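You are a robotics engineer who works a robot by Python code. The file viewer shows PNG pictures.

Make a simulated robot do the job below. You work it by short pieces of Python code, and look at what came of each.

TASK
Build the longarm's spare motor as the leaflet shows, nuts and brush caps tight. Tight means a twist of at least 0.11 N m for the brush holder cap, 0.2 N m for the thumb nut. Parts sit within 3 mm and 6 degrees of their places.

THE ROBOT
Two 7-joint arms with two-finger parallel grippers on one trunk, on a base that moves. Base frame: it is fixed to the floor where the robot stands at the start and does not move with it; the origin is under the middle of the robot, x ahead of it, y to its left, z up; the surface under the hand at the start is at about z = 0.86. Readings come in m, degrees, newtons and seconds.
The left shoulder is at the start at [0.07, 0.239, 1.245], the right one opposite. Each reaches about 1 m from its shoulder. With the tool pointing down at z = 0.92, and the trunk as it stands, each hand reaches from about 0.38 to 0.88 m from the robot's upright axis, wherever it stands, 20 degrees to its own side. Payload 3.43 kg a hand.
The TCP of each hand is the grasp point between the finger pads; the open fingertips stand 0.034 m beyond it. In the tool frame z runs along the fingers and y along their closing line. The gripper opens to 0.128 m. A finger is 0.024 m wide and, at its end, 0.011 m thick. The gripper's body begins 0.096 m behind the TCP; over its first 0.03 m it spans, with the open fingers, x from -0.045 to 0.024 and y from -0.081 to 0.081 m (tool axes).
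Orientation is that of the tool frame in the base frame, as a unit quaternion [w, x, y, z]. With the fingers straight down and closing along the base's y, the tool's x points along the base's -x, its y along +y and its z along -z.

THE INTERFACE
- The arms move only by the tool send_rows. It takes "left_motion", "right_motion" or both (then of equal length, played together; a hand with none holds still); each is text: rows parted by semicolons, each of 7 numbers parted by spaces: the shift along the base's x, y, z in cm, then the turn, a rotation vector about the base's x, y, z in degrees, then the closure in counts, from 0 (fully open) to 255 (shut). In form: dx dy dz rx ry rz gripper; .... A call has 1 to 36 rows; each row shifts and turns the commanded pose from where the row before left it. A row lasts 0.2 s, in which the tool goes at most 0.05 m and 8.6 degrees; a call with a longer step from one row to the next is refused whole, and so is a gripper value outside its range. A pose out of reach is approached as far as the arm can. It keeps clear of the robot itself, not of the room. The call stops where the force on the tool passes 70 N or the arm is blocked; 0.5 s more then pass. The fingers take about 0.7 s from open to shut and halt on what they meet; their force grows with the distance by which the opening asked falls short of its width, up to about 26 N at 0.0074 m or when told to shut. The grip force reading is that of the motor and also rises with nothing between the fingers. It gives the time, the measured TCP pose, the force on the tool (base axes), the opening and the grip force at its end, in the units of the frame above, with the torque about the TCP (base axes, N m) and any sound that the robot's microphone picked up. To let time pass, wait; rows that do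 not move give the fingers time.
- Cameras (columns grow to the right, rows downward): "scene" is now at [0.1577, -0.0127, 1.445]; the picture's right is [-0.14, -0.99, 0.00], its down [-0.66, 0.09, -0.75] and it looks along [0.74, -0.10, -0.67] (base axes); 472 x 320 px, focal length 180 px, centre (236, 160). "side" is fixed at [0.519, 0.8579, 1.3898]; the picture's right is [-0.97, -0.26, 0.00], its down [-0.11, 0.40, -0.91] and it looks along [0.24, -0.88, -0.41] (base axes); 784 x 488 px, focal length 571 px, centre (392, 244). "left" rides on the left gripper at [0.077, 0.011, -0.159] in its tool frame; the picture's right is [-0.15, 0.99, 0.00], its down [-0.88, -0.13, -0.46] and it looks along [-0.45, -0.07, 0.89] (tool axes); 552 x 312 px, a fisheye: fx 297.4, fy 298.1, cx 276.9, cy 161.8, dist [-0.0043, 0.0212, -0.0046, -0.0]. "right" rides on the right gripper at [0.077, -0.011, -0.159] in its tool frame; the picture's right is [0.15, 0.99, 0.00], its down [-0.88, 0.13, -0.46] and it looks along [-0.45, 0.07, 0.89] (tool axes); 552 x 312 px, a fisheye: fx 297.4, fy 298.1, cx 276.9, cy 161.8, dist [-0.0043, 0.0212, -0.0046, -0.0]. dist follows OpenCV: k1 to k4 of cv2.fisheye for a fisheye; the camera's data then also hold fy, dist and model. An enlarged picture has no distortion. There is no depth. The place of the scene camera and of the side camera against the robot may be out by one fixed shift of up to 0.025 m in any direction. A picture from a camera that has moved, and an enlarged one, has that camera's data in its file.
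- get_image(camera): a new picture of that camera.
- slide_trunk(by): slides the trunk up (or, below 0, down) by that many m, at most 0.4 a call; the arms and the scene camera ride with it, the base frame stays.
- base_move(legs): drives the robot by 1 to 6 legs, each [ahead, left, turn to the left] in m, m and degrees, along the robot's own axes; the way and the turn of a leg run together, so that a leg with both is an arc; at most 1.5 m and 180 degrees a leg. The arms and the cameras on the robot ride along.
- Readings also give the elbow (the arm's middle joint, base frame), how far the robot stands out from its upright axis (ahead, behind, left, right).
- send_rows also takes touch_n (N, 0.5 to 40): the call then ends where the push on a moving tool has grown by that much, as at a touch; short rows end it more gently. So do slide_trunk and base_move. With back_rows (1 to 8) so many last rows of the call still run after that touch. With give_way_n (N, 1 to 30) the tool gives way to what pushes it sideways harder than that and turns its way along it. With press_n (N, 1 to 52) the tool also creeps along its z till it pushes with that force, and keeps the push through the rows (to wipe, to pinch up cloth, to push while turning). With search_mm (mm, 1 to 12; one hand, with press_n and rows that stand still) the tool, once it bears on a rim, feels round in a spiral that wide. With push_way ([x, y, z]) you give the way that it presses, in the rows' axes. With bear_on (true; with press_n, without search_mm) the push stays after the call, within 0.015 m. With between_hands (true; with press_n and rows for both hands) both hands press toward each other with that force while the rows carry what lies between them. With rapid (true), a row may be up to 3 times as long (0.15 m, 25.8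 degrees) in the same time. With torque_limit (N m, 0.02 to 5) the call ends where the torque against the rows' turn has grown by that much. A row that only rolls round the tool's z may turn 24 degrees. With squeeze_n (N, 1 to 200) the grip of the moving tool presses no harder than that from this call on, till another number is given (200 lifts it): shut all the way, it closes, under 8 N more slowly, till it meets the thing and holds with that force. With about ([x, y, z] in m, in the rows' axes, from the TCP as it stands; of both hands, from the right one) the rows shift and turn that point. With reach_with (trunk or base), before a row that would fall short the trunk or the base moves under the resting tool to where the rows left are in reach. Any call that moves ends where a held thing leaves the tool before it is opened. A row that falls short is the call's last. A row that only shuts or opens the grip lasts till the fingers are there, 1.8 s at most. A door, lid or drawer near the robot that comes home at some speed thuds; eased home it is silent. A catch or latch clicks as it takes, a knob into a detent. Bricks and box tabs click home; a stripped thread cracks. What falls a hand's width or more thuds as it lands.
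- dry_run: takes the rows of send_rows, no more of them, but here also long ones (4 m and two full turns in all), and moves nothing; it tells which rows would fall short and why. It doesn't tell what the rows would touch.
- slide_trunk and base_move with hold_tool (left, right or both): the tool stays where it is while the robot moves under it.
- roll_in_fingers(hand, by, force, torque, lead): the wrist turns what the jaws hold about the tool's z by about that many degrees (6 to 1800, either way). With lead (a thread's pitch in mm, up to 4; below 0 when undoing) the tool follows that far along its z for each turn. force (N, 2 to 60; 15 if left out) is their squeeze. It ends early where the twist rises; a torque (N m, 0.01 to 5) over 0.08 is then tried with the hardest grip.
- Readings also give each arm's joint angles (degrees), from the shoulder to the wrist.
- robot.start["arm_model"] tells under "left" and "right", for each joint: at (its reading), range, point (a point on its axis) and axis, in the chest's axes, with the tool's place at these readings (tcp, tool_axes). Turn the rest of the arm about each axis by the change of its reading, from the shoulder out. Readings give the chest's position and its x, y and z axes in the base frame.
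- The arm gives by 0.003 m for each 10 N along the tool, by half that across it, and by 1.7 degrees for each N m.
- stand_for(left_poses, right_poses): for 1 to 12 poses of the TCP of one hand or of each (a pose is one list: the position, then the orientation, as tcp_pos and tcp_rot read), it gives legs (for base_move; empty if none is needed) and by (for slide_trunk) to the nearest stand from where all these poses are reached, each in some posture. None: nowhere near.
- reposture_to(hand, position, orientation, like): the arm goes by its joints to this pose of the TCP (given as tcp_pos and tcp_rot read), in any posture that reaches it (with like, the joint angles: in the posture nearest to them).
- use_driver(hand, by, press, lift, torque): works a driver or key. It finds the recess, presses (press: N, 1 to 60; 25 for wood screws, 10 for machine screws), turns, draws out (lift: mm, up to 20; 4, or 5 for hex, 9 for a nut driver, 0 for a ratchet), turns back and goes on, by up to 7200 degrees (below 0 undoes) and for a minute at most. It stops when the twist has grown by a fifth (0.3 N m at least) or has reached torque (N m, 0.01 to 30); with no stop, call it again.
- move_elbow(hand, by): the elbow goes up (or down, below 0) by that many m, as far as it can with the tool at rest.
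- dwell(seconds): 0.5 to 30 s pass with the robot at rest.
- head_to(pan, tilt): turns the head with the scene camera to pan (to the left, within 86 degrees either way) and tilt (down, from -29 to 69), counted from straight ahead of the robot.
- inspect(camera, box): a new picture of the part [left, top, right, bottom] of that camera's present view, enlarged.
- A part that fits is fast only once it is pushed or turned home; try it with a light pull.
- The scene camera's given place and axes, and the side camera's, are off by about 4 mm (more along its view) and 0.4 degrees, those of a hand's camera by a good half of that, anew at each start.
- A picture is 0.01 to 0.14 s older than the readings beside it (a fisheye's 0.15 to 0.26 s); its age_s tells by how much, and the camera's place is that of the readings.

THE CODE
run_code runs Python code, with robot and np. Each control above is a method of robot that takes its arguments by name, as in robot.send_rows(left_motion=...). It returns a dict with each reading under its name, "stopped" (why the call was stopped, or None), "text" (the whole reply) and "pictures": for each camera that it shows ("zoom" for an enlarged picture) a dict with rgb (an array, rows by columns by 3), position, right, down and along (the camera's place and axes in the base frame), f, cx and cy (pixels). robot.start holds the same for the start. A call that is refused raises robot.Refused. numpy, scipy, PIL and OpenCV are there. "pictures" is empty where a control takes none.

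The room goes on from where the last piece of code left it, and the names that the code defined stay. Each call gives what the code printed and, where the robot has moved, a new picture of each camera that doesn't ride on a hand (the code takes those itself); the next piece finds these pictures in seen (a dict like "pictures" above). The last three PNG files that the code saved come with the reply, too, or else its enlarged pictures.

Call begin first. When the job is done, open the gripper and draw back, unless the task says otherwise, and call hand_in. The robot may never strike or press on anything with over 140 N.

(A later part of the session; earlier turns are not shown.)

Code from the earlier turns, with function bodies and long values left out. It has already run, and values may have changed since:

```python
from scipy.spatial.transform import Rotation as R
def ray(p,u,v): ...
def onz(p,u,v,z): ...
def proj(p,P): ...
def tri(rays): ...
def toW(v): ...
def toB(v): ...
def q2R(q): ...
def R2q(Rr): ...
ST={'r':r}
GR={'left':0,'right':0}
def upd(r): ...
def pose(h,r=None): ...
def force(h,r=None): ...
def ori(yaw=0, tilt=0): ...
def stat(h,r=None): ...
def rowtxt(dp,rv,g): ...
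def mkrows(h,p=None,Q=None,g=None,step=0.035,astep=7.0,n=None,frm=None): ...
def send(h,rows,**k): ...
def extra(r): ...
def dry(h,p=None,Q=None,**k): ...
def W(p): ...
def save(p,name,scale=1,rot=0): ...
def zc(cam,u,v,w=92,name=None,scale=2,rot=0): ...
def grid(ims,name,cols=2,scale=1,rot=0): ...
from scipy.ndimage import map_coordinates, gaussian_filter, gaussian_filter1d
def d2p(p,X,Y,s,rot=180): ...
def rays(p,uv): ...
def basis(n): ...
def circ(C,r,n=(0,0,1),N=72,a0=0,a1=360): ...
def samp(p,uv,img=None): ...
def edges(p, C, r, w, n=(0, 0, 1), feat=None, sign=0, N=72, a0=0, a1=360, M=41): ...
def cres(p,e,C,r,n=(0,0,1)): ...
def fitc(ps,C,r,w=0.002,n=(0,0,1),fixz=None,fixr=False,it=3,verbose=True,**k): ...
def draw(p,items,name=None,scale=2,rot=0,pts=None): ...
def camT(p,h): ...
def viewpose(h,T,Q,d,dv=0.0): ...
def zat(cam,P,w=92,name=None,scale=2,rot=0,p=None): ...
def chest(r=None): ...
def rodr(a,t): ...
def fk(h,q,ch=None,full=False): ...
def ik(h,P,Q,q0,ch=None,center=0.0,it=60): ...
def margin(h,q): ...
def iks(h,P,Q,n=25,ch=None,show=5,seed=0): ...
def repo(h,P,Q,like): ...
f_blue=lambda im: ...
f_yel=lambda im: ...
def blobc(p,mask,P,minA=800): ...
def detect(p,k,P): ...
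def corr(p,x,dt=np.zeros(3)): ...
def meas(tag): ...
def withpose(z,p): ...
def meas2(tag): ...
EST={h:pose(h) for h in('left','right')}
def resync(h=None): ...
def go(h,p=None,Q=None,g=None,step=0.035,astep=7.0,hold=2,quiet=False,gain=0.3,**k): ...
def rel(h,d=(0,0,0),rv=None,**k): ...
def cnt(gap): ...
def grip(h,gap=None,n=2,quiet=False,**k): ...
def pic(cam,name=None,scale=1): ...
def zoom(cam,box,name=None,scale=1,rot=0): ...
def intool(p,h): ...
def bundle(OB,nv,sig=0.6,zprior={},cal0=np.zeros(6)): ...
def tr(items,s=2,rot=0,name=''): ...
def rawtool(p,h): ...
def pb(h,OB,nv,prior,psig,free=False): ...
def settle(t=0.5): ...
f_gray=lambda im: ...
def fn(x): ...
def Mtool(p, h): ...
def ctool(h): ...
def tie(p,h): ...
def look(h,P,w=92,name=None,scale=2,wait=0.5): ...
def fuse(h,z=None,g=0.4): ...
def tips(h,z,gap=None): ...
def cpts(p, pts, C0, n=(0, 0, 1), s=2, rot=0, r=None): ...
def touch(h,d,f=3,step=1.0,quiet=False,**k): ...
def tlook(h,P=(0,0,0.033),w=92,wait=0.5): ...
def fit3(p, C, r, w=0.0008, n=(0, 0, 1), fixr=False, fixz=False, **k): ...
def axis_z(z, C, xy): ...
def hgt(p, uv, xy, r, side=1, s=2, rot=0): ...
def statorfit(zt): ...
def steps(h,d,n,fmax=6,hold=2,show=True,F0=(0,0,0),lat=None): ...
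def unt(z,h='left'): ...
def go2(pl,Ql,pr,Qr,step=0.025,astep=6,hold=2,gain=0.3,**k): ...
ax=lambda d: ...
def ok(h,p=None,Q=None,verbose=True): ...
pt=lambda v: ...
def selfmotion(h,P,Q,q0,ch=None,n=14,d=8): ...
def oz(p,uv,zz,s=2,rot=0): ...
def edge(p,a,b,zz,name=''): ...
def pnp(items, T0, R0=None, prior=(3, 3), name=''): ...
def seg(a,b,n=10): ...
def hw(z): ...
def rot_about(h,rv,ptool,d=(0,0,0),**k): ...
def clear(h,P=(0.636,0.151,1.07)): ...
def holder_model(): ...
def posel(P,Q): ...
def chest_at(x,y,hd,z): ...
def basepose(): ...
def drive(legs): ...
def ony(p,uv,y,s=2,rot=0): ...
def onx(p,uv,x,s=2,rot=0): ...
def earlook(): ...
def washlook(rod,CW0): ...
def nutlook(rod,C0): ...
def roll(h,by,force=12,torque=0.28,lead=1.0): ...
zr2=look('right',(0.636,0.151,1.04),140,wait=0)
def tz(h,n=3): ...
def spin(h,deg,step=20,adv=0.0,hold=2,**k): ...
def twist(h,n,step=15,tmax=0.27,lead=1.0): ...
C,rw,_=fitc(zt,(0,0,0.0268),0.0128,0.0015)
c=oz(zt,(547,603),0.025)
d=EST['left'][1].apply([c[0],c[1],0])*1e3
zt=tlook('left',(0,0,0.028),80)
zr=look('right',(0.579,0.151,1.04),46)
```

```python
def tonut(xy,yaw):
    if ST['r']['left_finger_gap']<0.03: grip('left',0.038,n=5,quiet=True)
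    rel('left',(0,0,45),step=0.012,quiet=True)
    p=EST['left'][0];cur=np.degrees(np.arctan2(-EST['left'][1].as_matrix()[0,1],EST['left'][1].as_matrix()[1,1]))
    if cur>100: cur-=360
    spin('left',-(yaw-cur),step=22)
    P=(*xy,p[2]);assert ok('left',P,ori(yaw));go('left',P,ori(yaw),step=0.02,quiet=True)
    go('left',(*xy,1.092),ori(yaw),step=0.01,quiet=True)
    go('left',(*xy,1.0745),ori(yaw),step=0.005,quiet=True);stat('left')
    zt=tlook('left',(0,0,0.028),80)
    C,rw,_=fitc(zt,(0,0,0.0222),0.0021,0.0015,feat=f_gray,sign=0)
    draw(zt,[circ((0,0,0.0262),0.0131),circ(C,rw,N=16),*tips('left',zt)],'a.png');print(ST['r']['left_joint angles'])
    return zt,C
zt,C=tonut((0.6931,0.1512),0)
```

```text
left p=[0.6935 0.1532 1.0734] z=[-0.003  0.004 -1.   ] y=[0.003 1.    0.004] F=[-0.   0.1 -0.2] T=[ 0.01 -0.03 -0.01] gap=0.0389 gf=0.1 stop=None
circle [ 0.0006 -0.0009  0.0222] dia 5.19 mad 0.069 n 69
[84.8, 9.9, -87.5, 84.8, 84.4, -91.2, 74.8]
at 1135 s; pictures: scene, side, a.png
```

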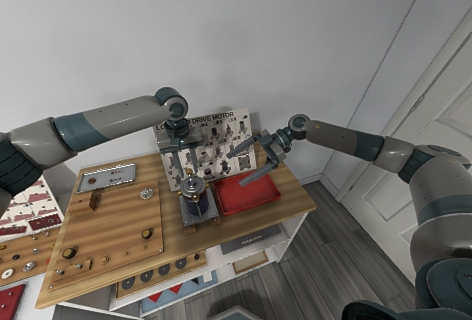

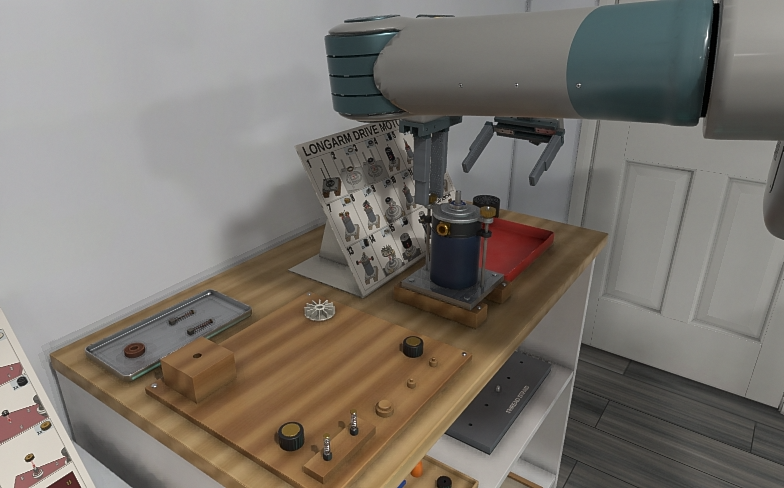

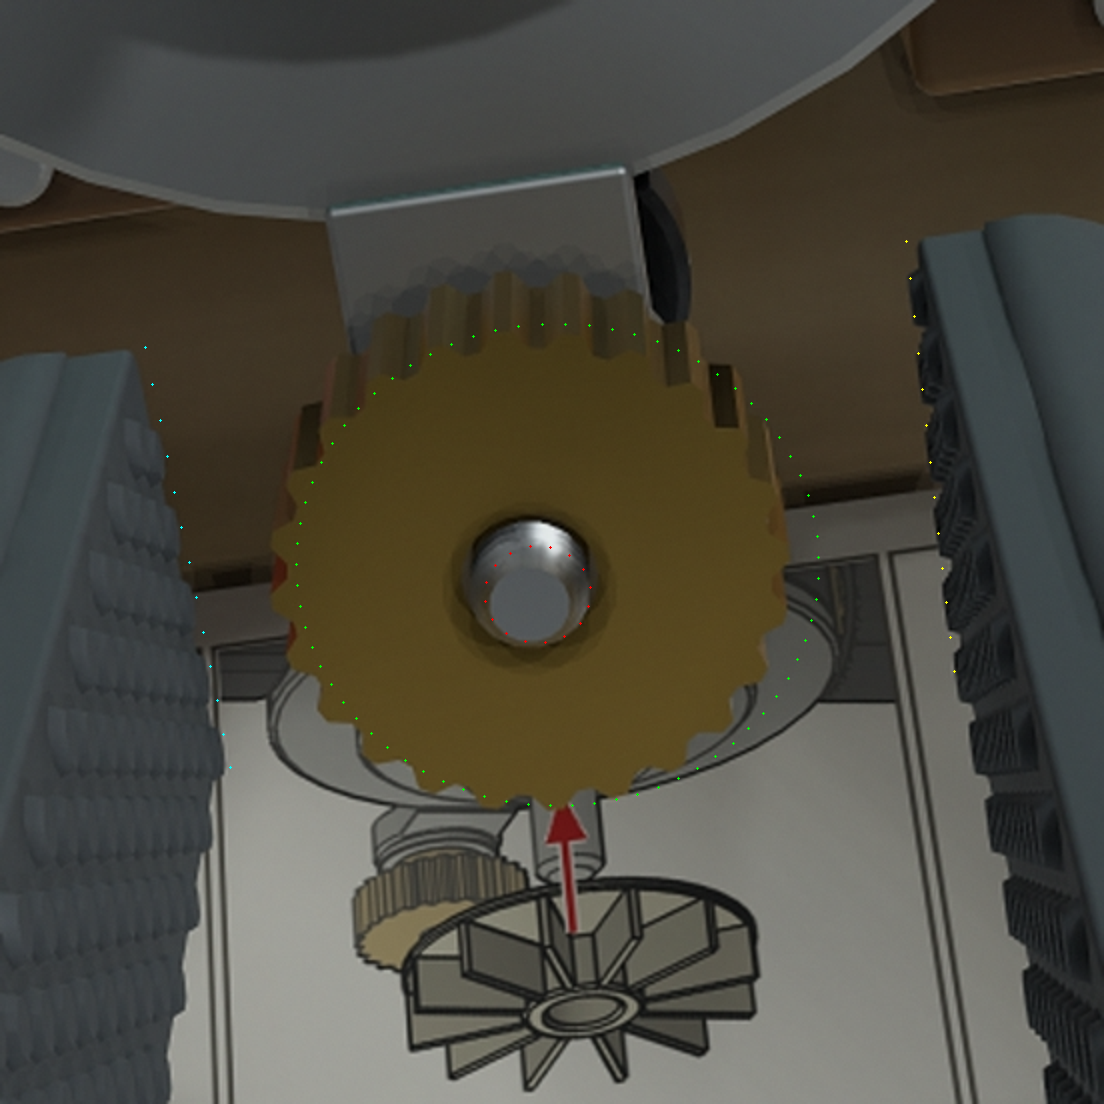

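```python
rel('left',(0.1,-1.1,0.3),quiet=True,gain=0)
grip('left',None,n=6,squeeze_n=200)
print('zero',tz('left'))
t=twist('left',12,step=18,tmax=0.2)
zr=look('right',(0.693,0.151,1.05),46);save(zr,'b.png',2,180)
zr2=look('right',(0.636,0.151,1.04),140,wait=0);save(zr2,'a.png',2,180)
```

```text
>> left joints allow a turn about the tool's z of: [240.0, -100.0]
left p=[0.6929 0.1516 1.0745] z=[-0.004 -0.003 -1.   ] y=[ 0.001  1.    -0.003] F=[ 0.1 -0.7 -0. ] T=[ 0.08 -0.05  0.02] gap=0.0245 gf=26.0 stop=None
zero 0.006585836197108004
18 twist 0.033 F [-2.6 -0.2  0.1] gap 0.0245 j7 56.6  
36 twist 0.027 F [ 1.4  1.6 -0.4] gap 0.0245 j7 39.0  
54 twist 0.070 F [1.7 2.  0.3] gap 0.0246 j7 20.9  
72 twist 0.050 F [ 1.6  1.  -0.3] gap 0.0246 j7 3.1  
90 twist 0.073 F [2.  1.8 0. ] gap 0.0246 j7 -14.9  
108 twist 0.070 F [ 2.  -0.   0.3] gap 0.0246 j7 -32.8  
126 twist 0.063 F [ 0.6 -1.5  2.6] gap 0.0244 j7 -51.1  
144 twist 0.070 F [ 1.2 -0.6  2.8] gap 0.0244 j7 -69.0  
162 twist 0.110 F [-0.5  0.1  3.1] gap 0.0244 j7 -87.2  
180 twist 0.130 F [-1.6 -0.3  2.9] gap 0.0246 j7 -105.1  
198 twist 0.100 F [1.9 1.6 0.2] gap 0.025 j7 -122.8  
216 twist 0.330 F [-0.7  2.9  2. ] gap 0.0245 j7 -140.4
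at 1161 s; pictures: scene, side, b.png, a.png
```

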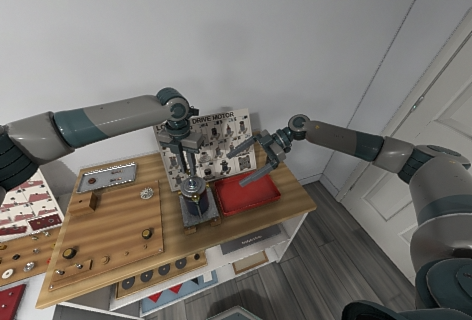

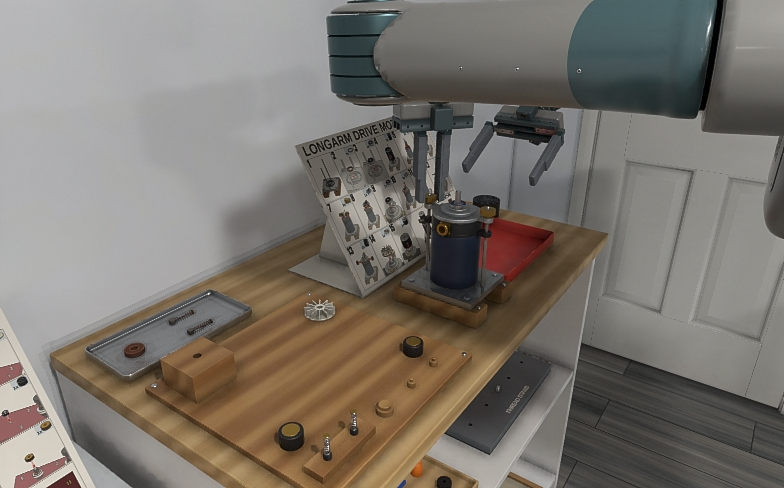

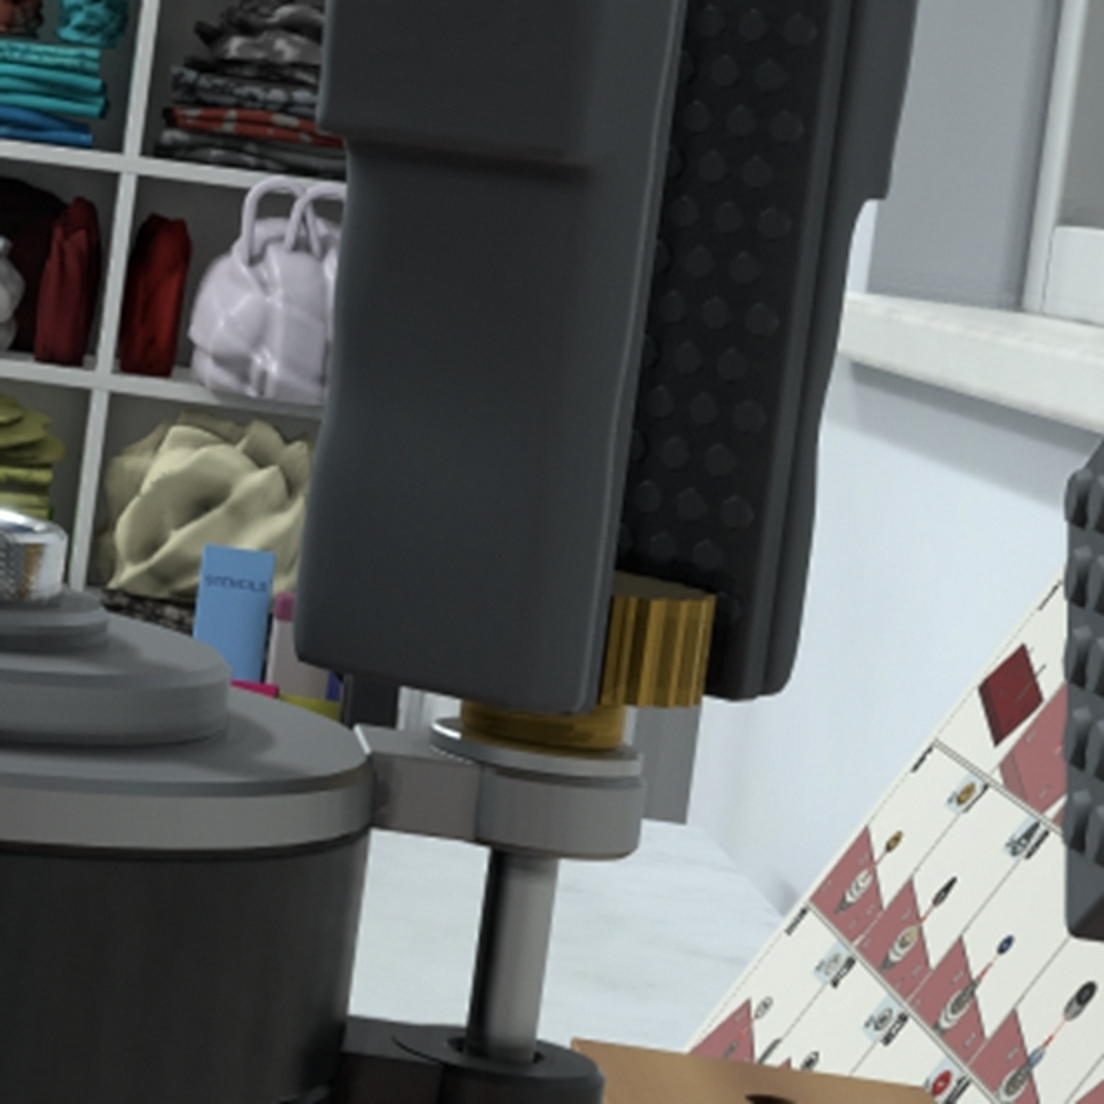

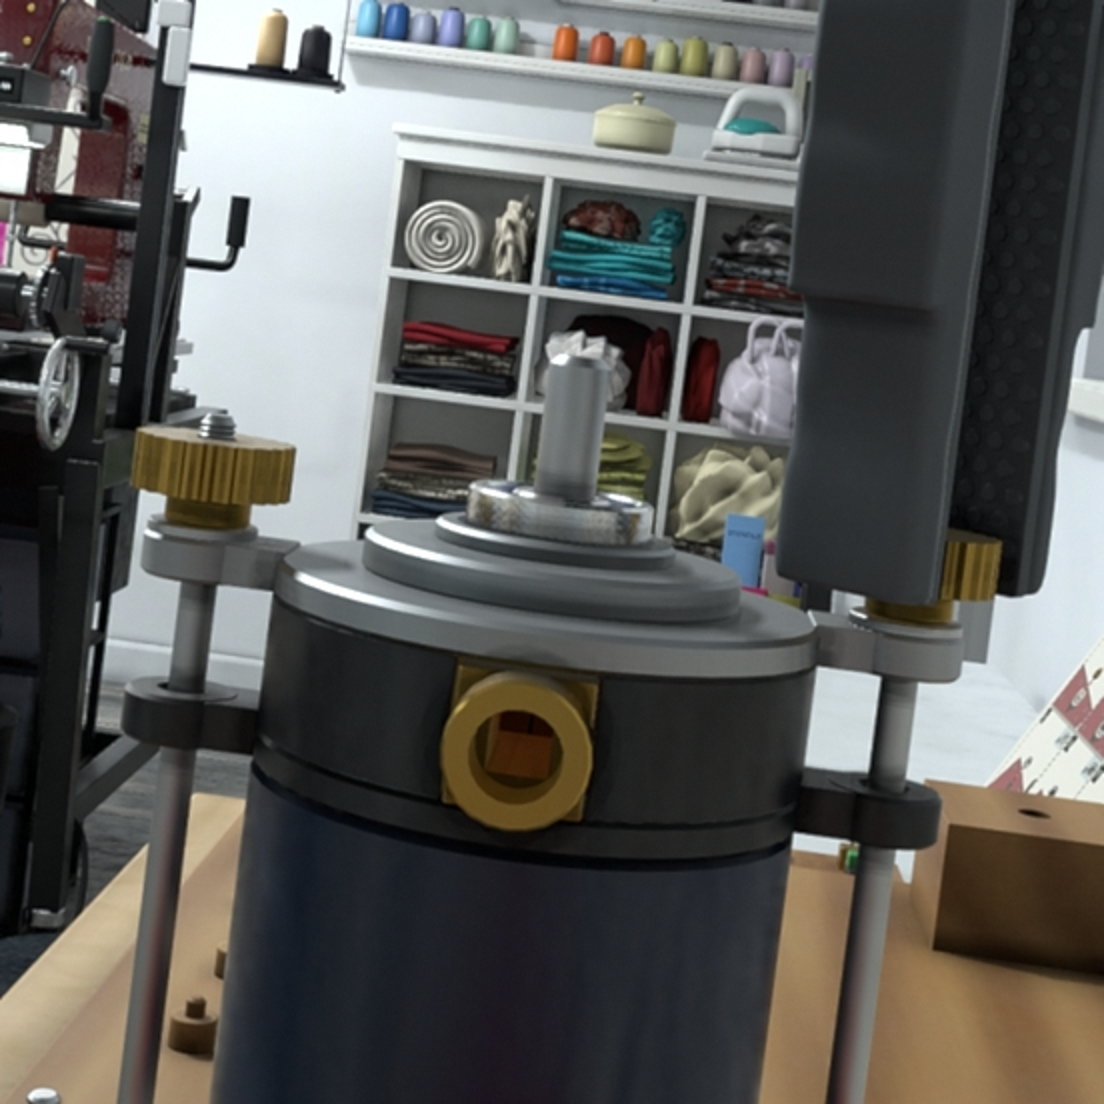

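```python
print(-tz('left',4))
grip('left',0.038,n=5)
spin('left',-126,step=21)
zt0=tlook('left',(0,0,0.028),80);draw(zt0,[circ((0,0,0.0262),0.0131),*tips('left',zt0)],'a.png')
grip('left',None,n=6,squeeze_n=200)
print('zero',tz('left'))
t=twist('left',10,step=2,tmax=0.27)
zt=tlook('left',(0,0,0.028),80);save(zt,'b.png',2)
```

```text
0.23506447993723023
  >> left joints allow a turn about the tool's z of: [30.0, -310.0]
left p=[0.6931 0.1503 1.0734] z=[-0.001  0.004 -1.   ] y=[-0.589 -0.808 -0.003] F=[-0.1  0.5  0.4] T=[ 0.02 -0.02 -0.01] gap=0.0386 gf=0.1 stop=None
  >> left joints allow a turn about the tool's z of: [150.0, -190.0]
left p=[0.6935 0.1515 1.0725] z=[-0.003  0.002 -1.   ] y=[ 1.    -0.006 -0.003] F=[1.6 0.7 0.3] T=[ 0.01 -0.05 -0.03] gap=0.0246 gf=26.2 stop=None
zero 0.003304140020216619
2 twist 0.183 F [2.4 1.1 0. ] gap 0.0246 j7 -16.7  
4 twist 0.260 F [2.  0.8 0.8] gap 0.0246 j7 -18.7  
6 twist 0.277 F [4.  0.4 0.3] gap 0.0245 j7 -20.4
at 1174 s; pictures: scene, side, a.png, b.png
```

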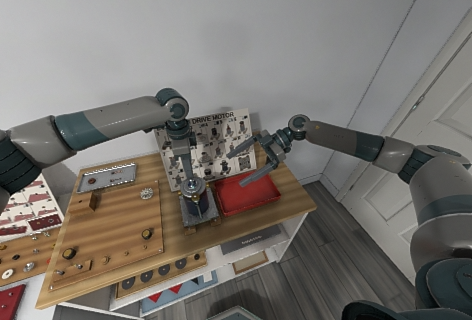

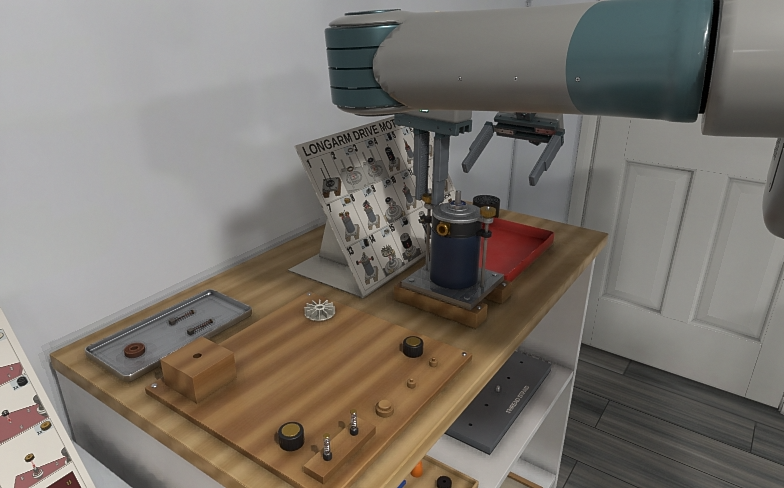

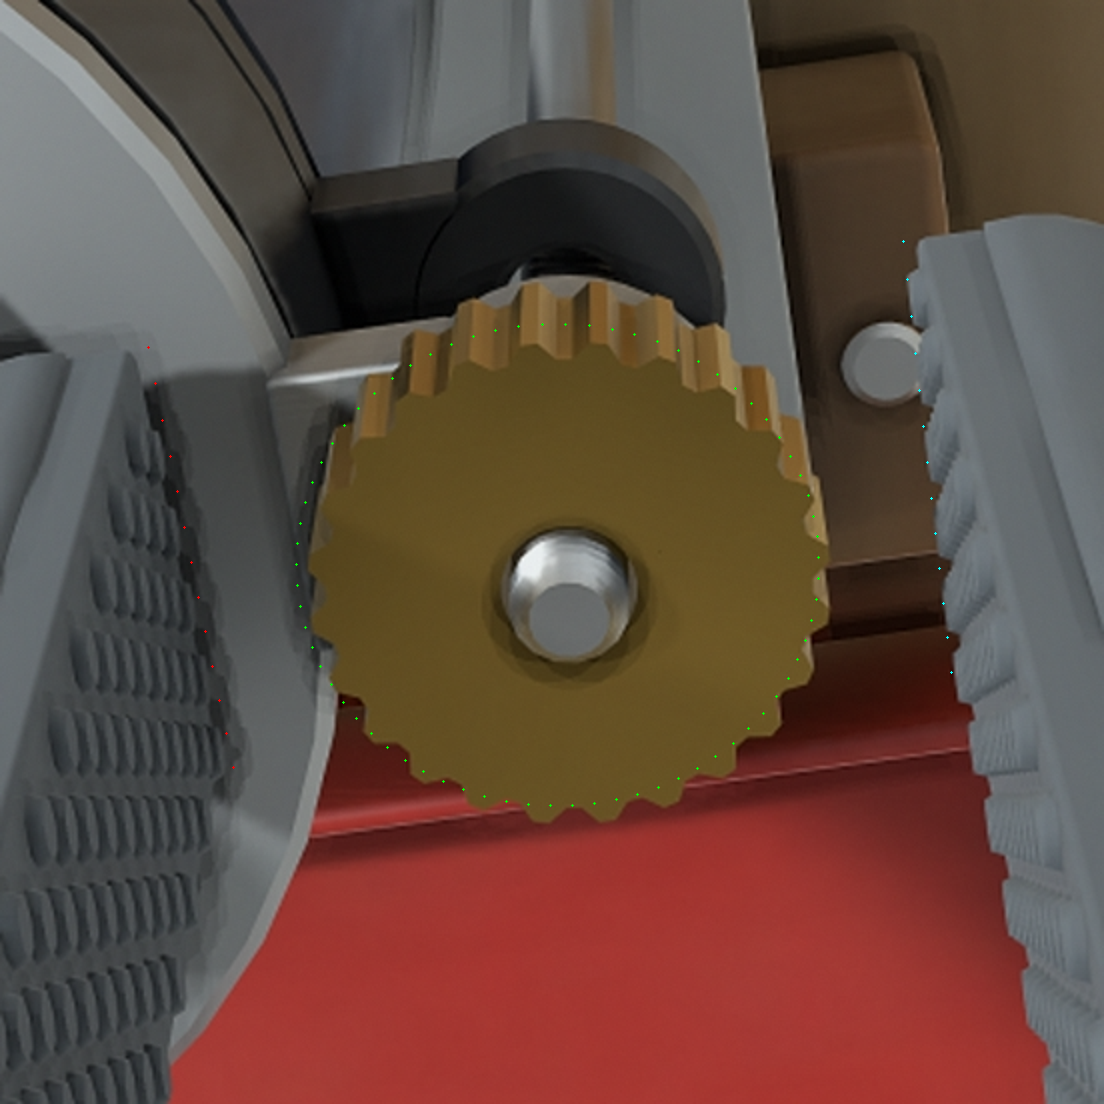

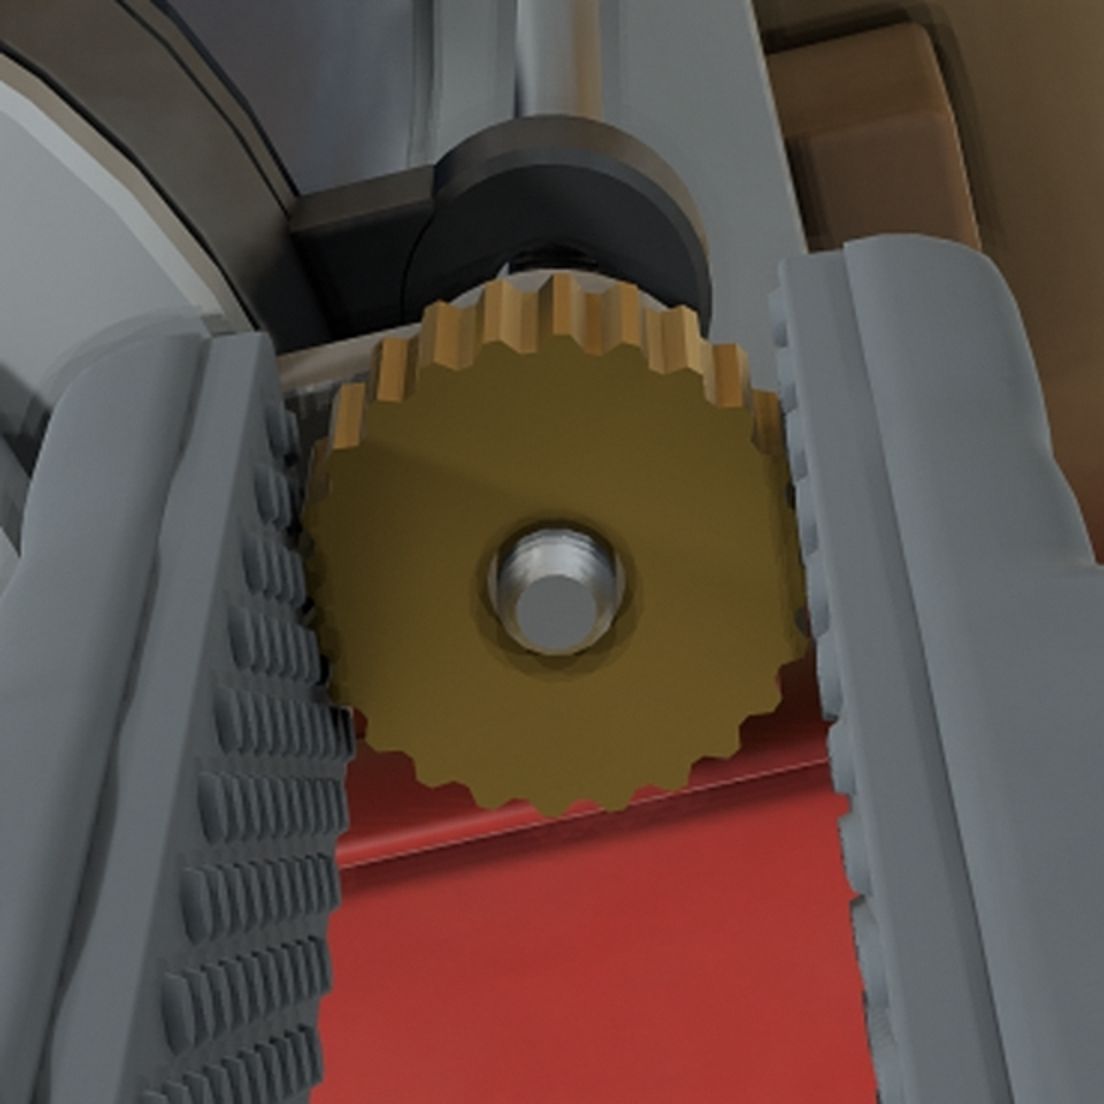

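```python
spin('left',-1.5)
zt,C=tonut((0.5792,0.1512),-10)
def nutcentre(zt):
    im=zt['rgb'].astype(float);m=((im[...,0]-im[...,2])>25)&((im[...,1]-im[...,2])>18)&(im[...,1]>0.7*im[...,0])
    return m
save((nutcentre(zt)*255).astype(np.uint8),'b.png',1)
```

```text
left p=[0.5786 0.1505 1.0745] z=[-0.002 -0.002 -1.   ] y=[ 0.174  0.985 -0.002] F=[-0.  -0.1 -0.5] T=[-0.01 -0.01  0.  ] gap=0.0387 gf=0.0 stop=None
circle [-0.0002 -0.0004  0.0222] dia 4.29 mad 0.075 n 73
[84.5, 12.8, -89.1, 106.8, 84.5, -91.1, 84.1]
at 1183 s; pictures: scene, side, a.png, b.png
```

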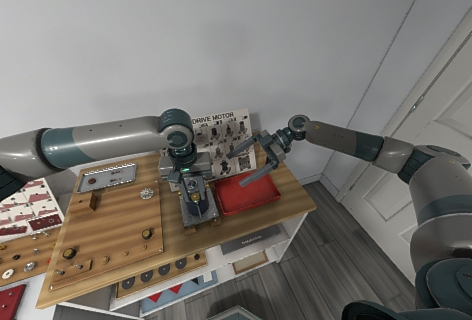

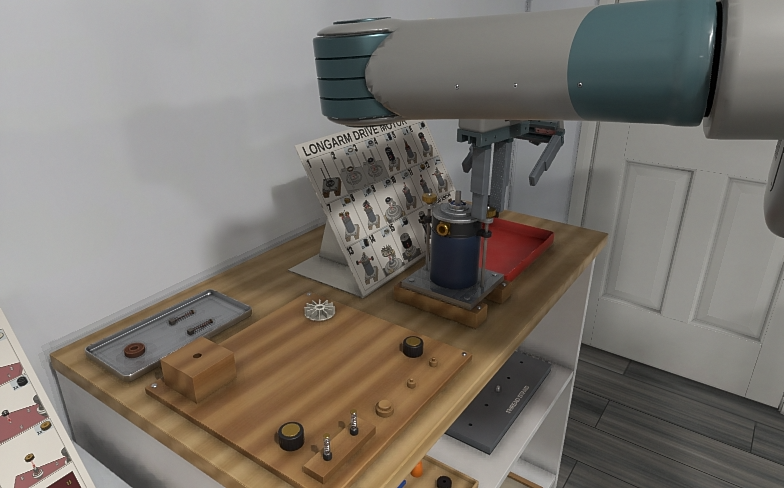

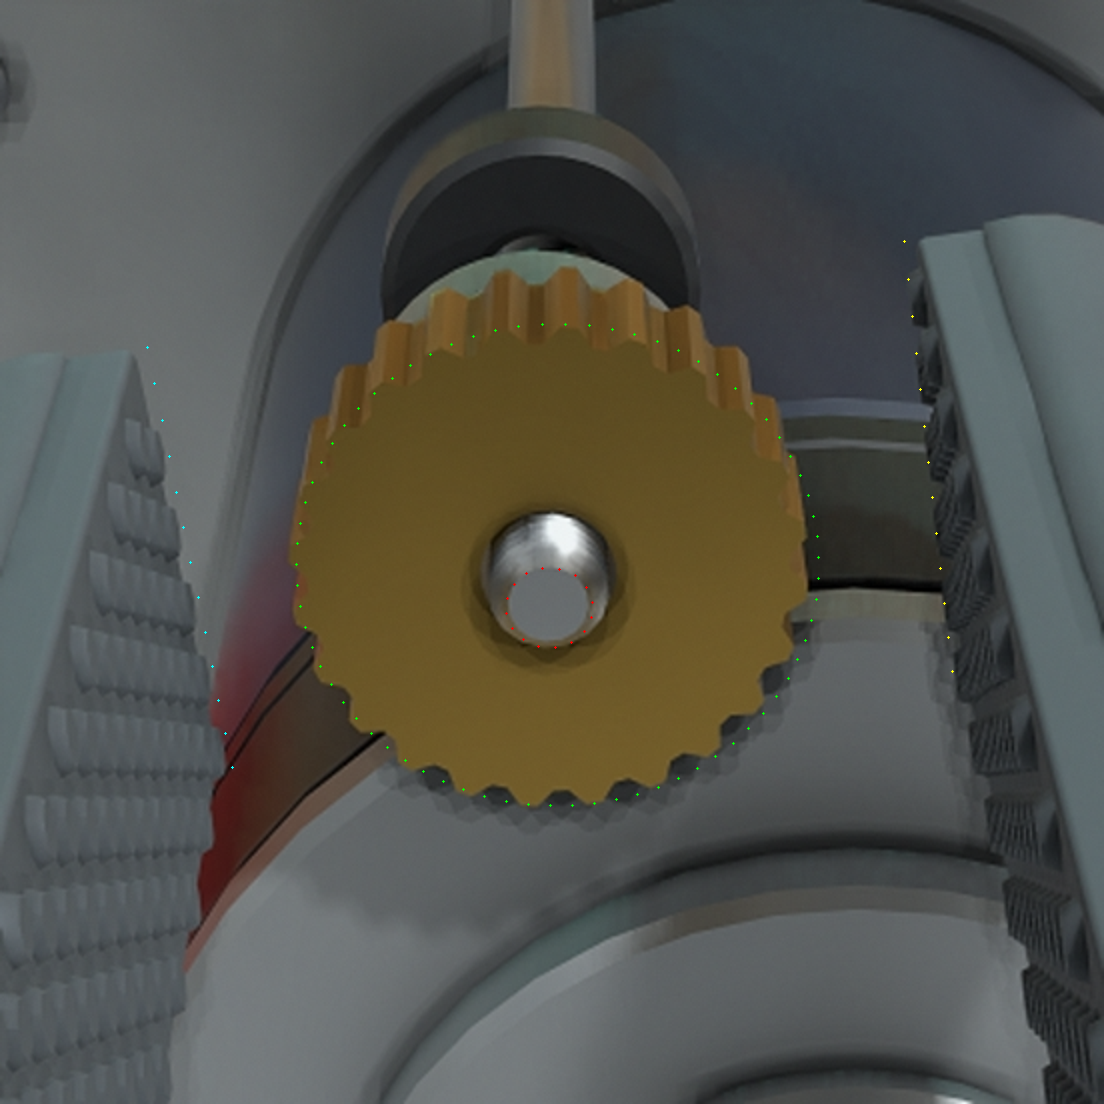

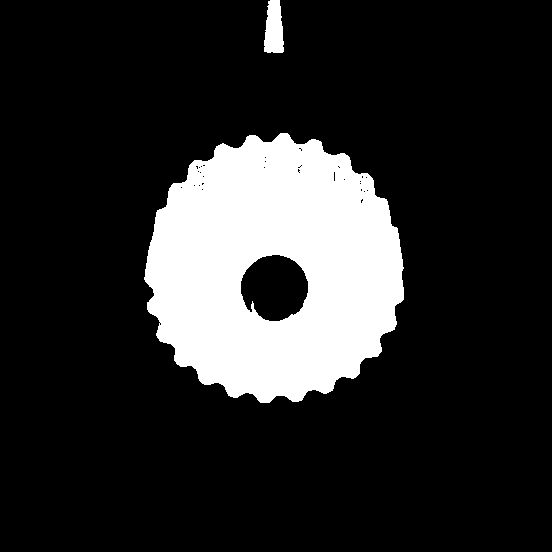

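```python
rel('left',(0,-0.3,0),quiet=True,gain=0)
grip('left',None,n=6,squeeze_n=200)
print('zero',tz('left'))
zt0=tlook('left',(0,0,0.028),80,wait=0)
t=twist('left',3,step=3,tmax=0.26)
if t<0.26: t=twist('left',18,step=8,tmax=0.26)
zt=tlook('left',(0,0,0.028),80);grid([zt0,zt],'a.png',scale=1.5)
zr2=look('right',(0.636,0.151,1.04),140,wait=0);save(zr2,'b.png',2,180)
```

```text
>> left joints allow a turn about the tool's z of: [250.0, -90.0]
left p=[0.5798 0.1507 1.0748] z=[-0.002 -0.002 -1.   ] y=[ 0.174  0.985 -0.002] F=[-0.9 -1.4 -0. ] T=[-0.03  0.01  0.02] gap=0.0248 gf=26.1 stop=None
zero -0.013330222535431426
3 twist 0.107 F [-0.7 -1.4 -0.3] gap 0.0248 j7 80.8  
6 twist 0.090 F [ 0.4 -2.2 -0.7] gap 0.0247 j7 78.2  
9 twist 0.060 F [ 0.6 -2.6 -0.1] gap 0.0247 j7 75.3  
8 twist 0.110 F [-1.4 -0.7 -0.4] gap 0.0244 j7 67.2  
16 twist 0.140 F [ 0.5 -1.3 -0.3] gap 0.0247 j7 59.3  
24 twist 0.120 F [-1.1 -0.7  0.3] gap 0.0249 j7 51.2  
32 twist 0.020 F [ 0.6 -1.6  0.6] gap 0.0245 j7 43.5  
40 twist 0.127 F [0.  1.5 0.3] gap 0.0245 j7 35.5  
48 twist 0.133 F [-0.  -0.6 -0. ] gap 0.0248 j7 27.4  
56 twist 0.093 F [-0.9  1.   0.4] gap 0.025 j7 19.6  
64 twist 0.043 F [-3.1 -2.1  0.3] gap 0.0248 j7 11.0  
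72 twist 0.147 F [-1.9  0.4  0. ] gap 0.0243 j7 3.6  
80 twist 0.133 F [-2.7 -0.9 -0. ] gap 0.0248 j7 -4.8  
88 twist 0.103 F [-1.9  0.2 -0.4] gap 0.0252 j7 -12.9  
96 twist 0.067 F [-2.1 -0.1  0.1] gap 0.0245 j7 -20.8  
104 twist 0.117 F [-1.7  2.5 -0.4] gap 0.0244 j7 -28.9  
112 twist 0.147 F [-2.5  0.8 -0.3] gap 0.0247 j7 -36.7  
120 twist 0.093 F [-1.9  2.1 -0.2] gap 0.0249 j7 -44.8  
128 twist 0.040 F [-1.   0.6 -0.2] gap 0.0245 j7 -52.9  
136 twist 0.153 F [-1.3  2.1 -0.4] gap 0.0244 j7 -60.8  
144 twist 0.160 F [-0.8 -0.4 -0.2] gap 0.0246 j7 -68.7
at 1222 s; pictures: scene, side, a.png, b.png
```

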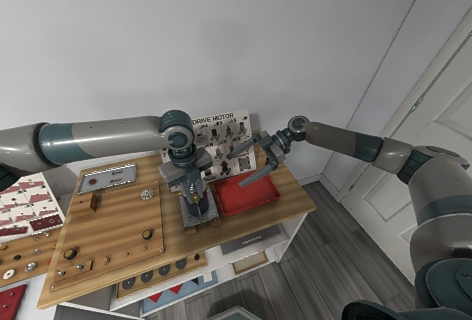

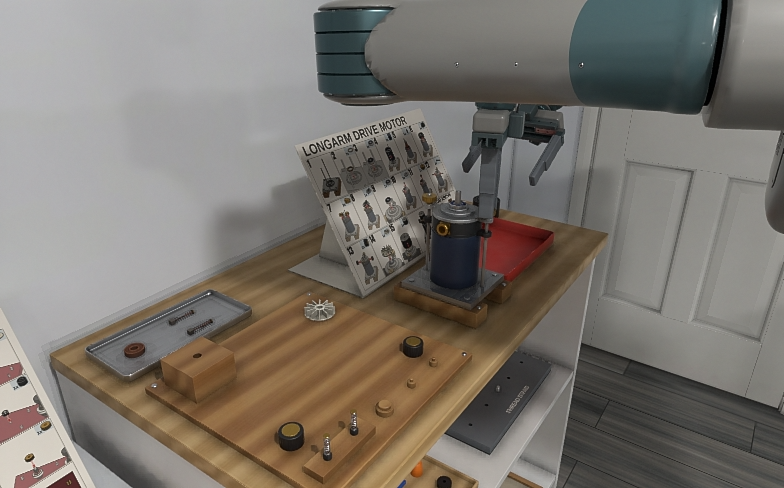

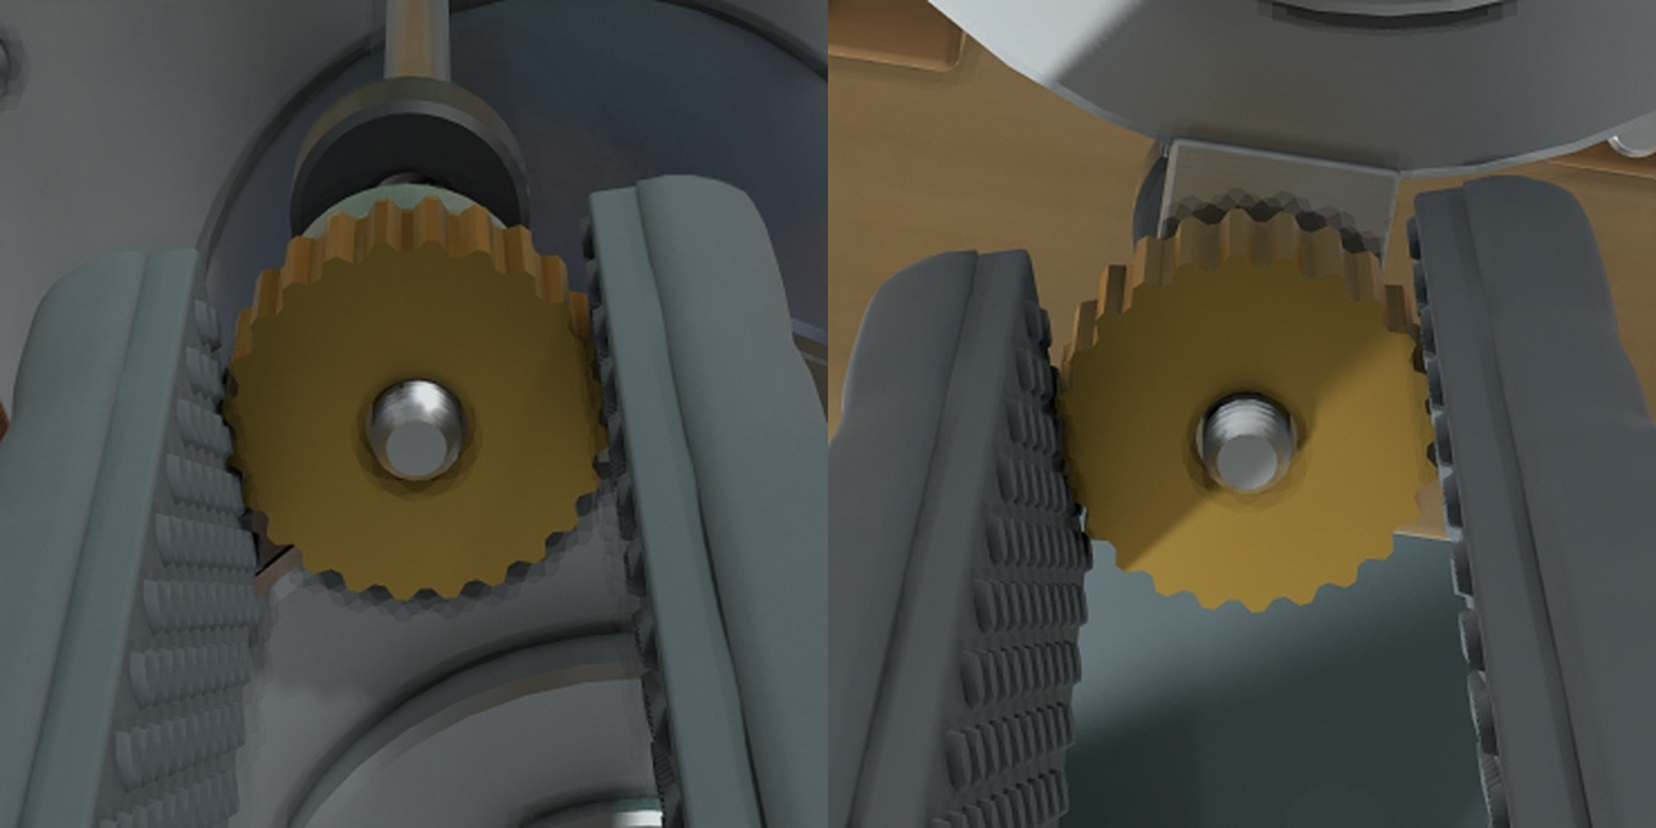

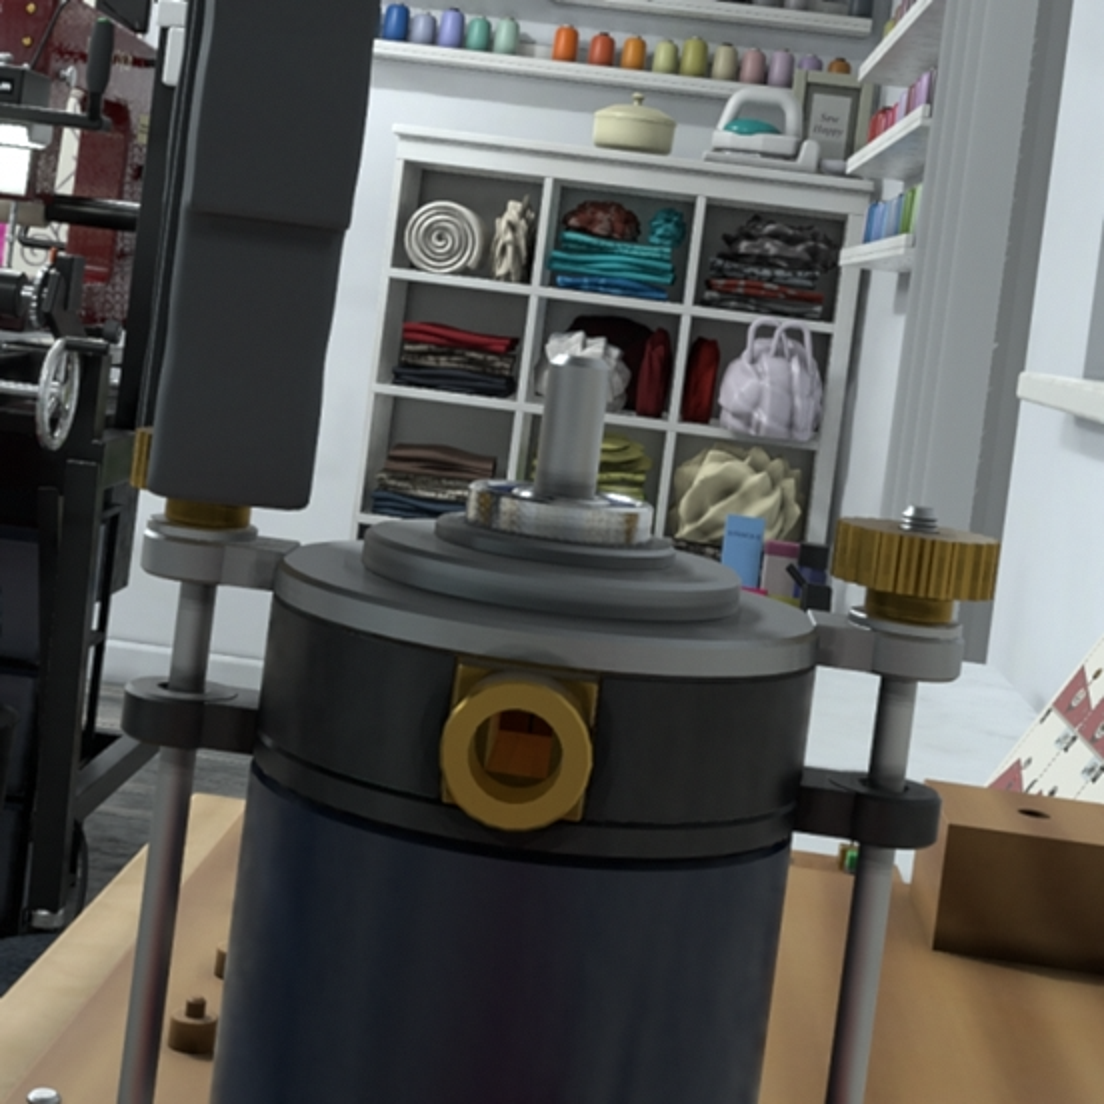

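```python
def phase(zt,z=0.0258,show=False):
    m=nutcentre(zt).astype(float)
    from scipy.ndimage import label,center_of_mass,map_coordinates
    # centre from the outline's far half
    a=np.radians(np.linspace(115,245,260));best=None
    rs=np.linspace(0.010,0.0155,56)
    P=np.stack([np.cos(a)[:,None]*rs,np.sin(a)[:,None]*rs,np.full((len(a),len(rs)),z)],-1)
    uv=proj(zt,P.reshape(-1,3));v=map_coordinates(gaussian_filter(m,1),[uv[:,1]-0.5,uv[:,0]-0.5],order=1).reshape(len(a),-1)
    rr=0.010+v.sum(1)*1e-4
    A=np.c_[np.ones_like(a),np.cos(a),np.sin(a)];c=np.linalg.lstsq(A,rr,rcond=None)[0]
    X=np.c_[rr*np.cos(a)-0*c[1],rr*np.sin(a)-c[2]];th=np.arctan2(X[:,1],X[:,0])%(2*np.pi)
    out=[]
    for N in (24,25,26,27,28):
        B=np.c_[A,np.cos(N*(th-np.pi)),np.sin(N*(th-np.pi))];k=np.linalg.lstsq(B,rr,rcond=None)[0];out.append((np.hypot(k[3],k[4]),N,np.degrees(np.arctan2(k[4],k[3]))/N))
    if show: print(out)
    return [o for o in out if o[1]==26][0][2]
print(phase(zt0,show=True),phase(zt,show=True))
for i in range(14):
    r=spin('left',3,hold=1);t0=-toW(r['left_torque'])@EST['left'][1].apply([0,0,1]);t=-tz('left',2)
    z_=tlook('left',(0,0,0.028),80,wait=0)
    print(3*(i+1),'twist %.2f %.3f'%(t0,t),'gap',ST['r']['left_finger_gap'],'gf',ST['r']['left_grasp_force'],'phase %.2f'%phase(z_),force('left').round(1))
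    if t>0.27: break
```

```text
[(np.float64(0.0004404930690847305), 24, np.float64(-2.211808881638402)), (np.float64(0.00024315694428024215), 25, np.float64(-2.2569731322617597)), (np.float64(1.3484612008412073e-05), 26, np.float64(-3.094117262848415)), (np.float64(0.00010980425770240504), 27, np.float64(4.710868062645635)), (np.float64(8.593507056090026e-05), 28, np.float64(4.437496168163702))]
[(np.float64(0.00043623238156135255), 24, np.float64(7.452194192869599)), (np.float64(0.0004903516337613101), 25, np.float64(7.031708854343177)), (np.float64(0.0003793024105742552), 26, np.float64(6.894522192985601)), (np.float64(0.0001771342407620108), 27, np.float64(-6.283842663267684)), (np.float64(3.652573834264052e-05), 28, np.float64(-2.642064638450581))]
-3.094117262848415 6.894522192985601
3 twist 0.20 0.120 gap 0.0247 gf 26.2 phase 3.66 [-0.9 -0.5  0.4]
6 twist 0.20 0.165 gap 0.0248 gf 25.5 phase 1.32 [ 1.1 -1.9  0. ]
9 twist 0.15 0.115 gap 0.0248 gf 25.5 phase -1.59 [-1.9 -0.3 -0.5]
12 twist 0.16 0.125 gap 0.0248 gf 26.2 phase -4.43 [-0.4 -0.9  0.3]
15 twist 0.11 0.055 gap 0.0247 gf 26.1 phase 6.46 [ 0.4 -1.7  0.4]
18 twist 0.08 0.065 gap 0.0248 gf 26.2 phase 3.42 [ 0.7 -2.7  0.4]
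21 twist 0.09 0.055 gap 0.0242 gf 25.7 phase 0.76 [ 0.  -1.8 -0.1]
24 twist 0.16 0.125 gap 0.0242 gf 25.6 phase -1.69 [-1.  -1.   0.3]
27 twist 0.22 0.150 gap 0.0242 gf 26.0 phase -4.19 [-0.2 -2.2 -0. ]
30 twist 0.29 0.160 gap 0.0243 gf 26.0 phase 6.82 [ 0.5 -1.7  0.5]
33 twist 0.21 0.120 gap 0.0247 gf 25.6 phase 1.73 [2.1 1.4 0.4]
36 twist 0.25 0.130 gap 0.0247 gf 25.4 phase -3.06 [ 2.2  1.4 -0.2]
39 twist 0.18 0.165 gap 0.0248 gf 26.1 phase 6.00 [-0.8  2.7  0.3]
42 twist 0.20 0.175 gap 0.0248 gf 26.0 phase 5.12 [ 0.5  2.7 -0.1]
at 1240 s; pictures: scene, side, 1774_zoom.png, 1779_zoom.png, 1784_zoom.png
```

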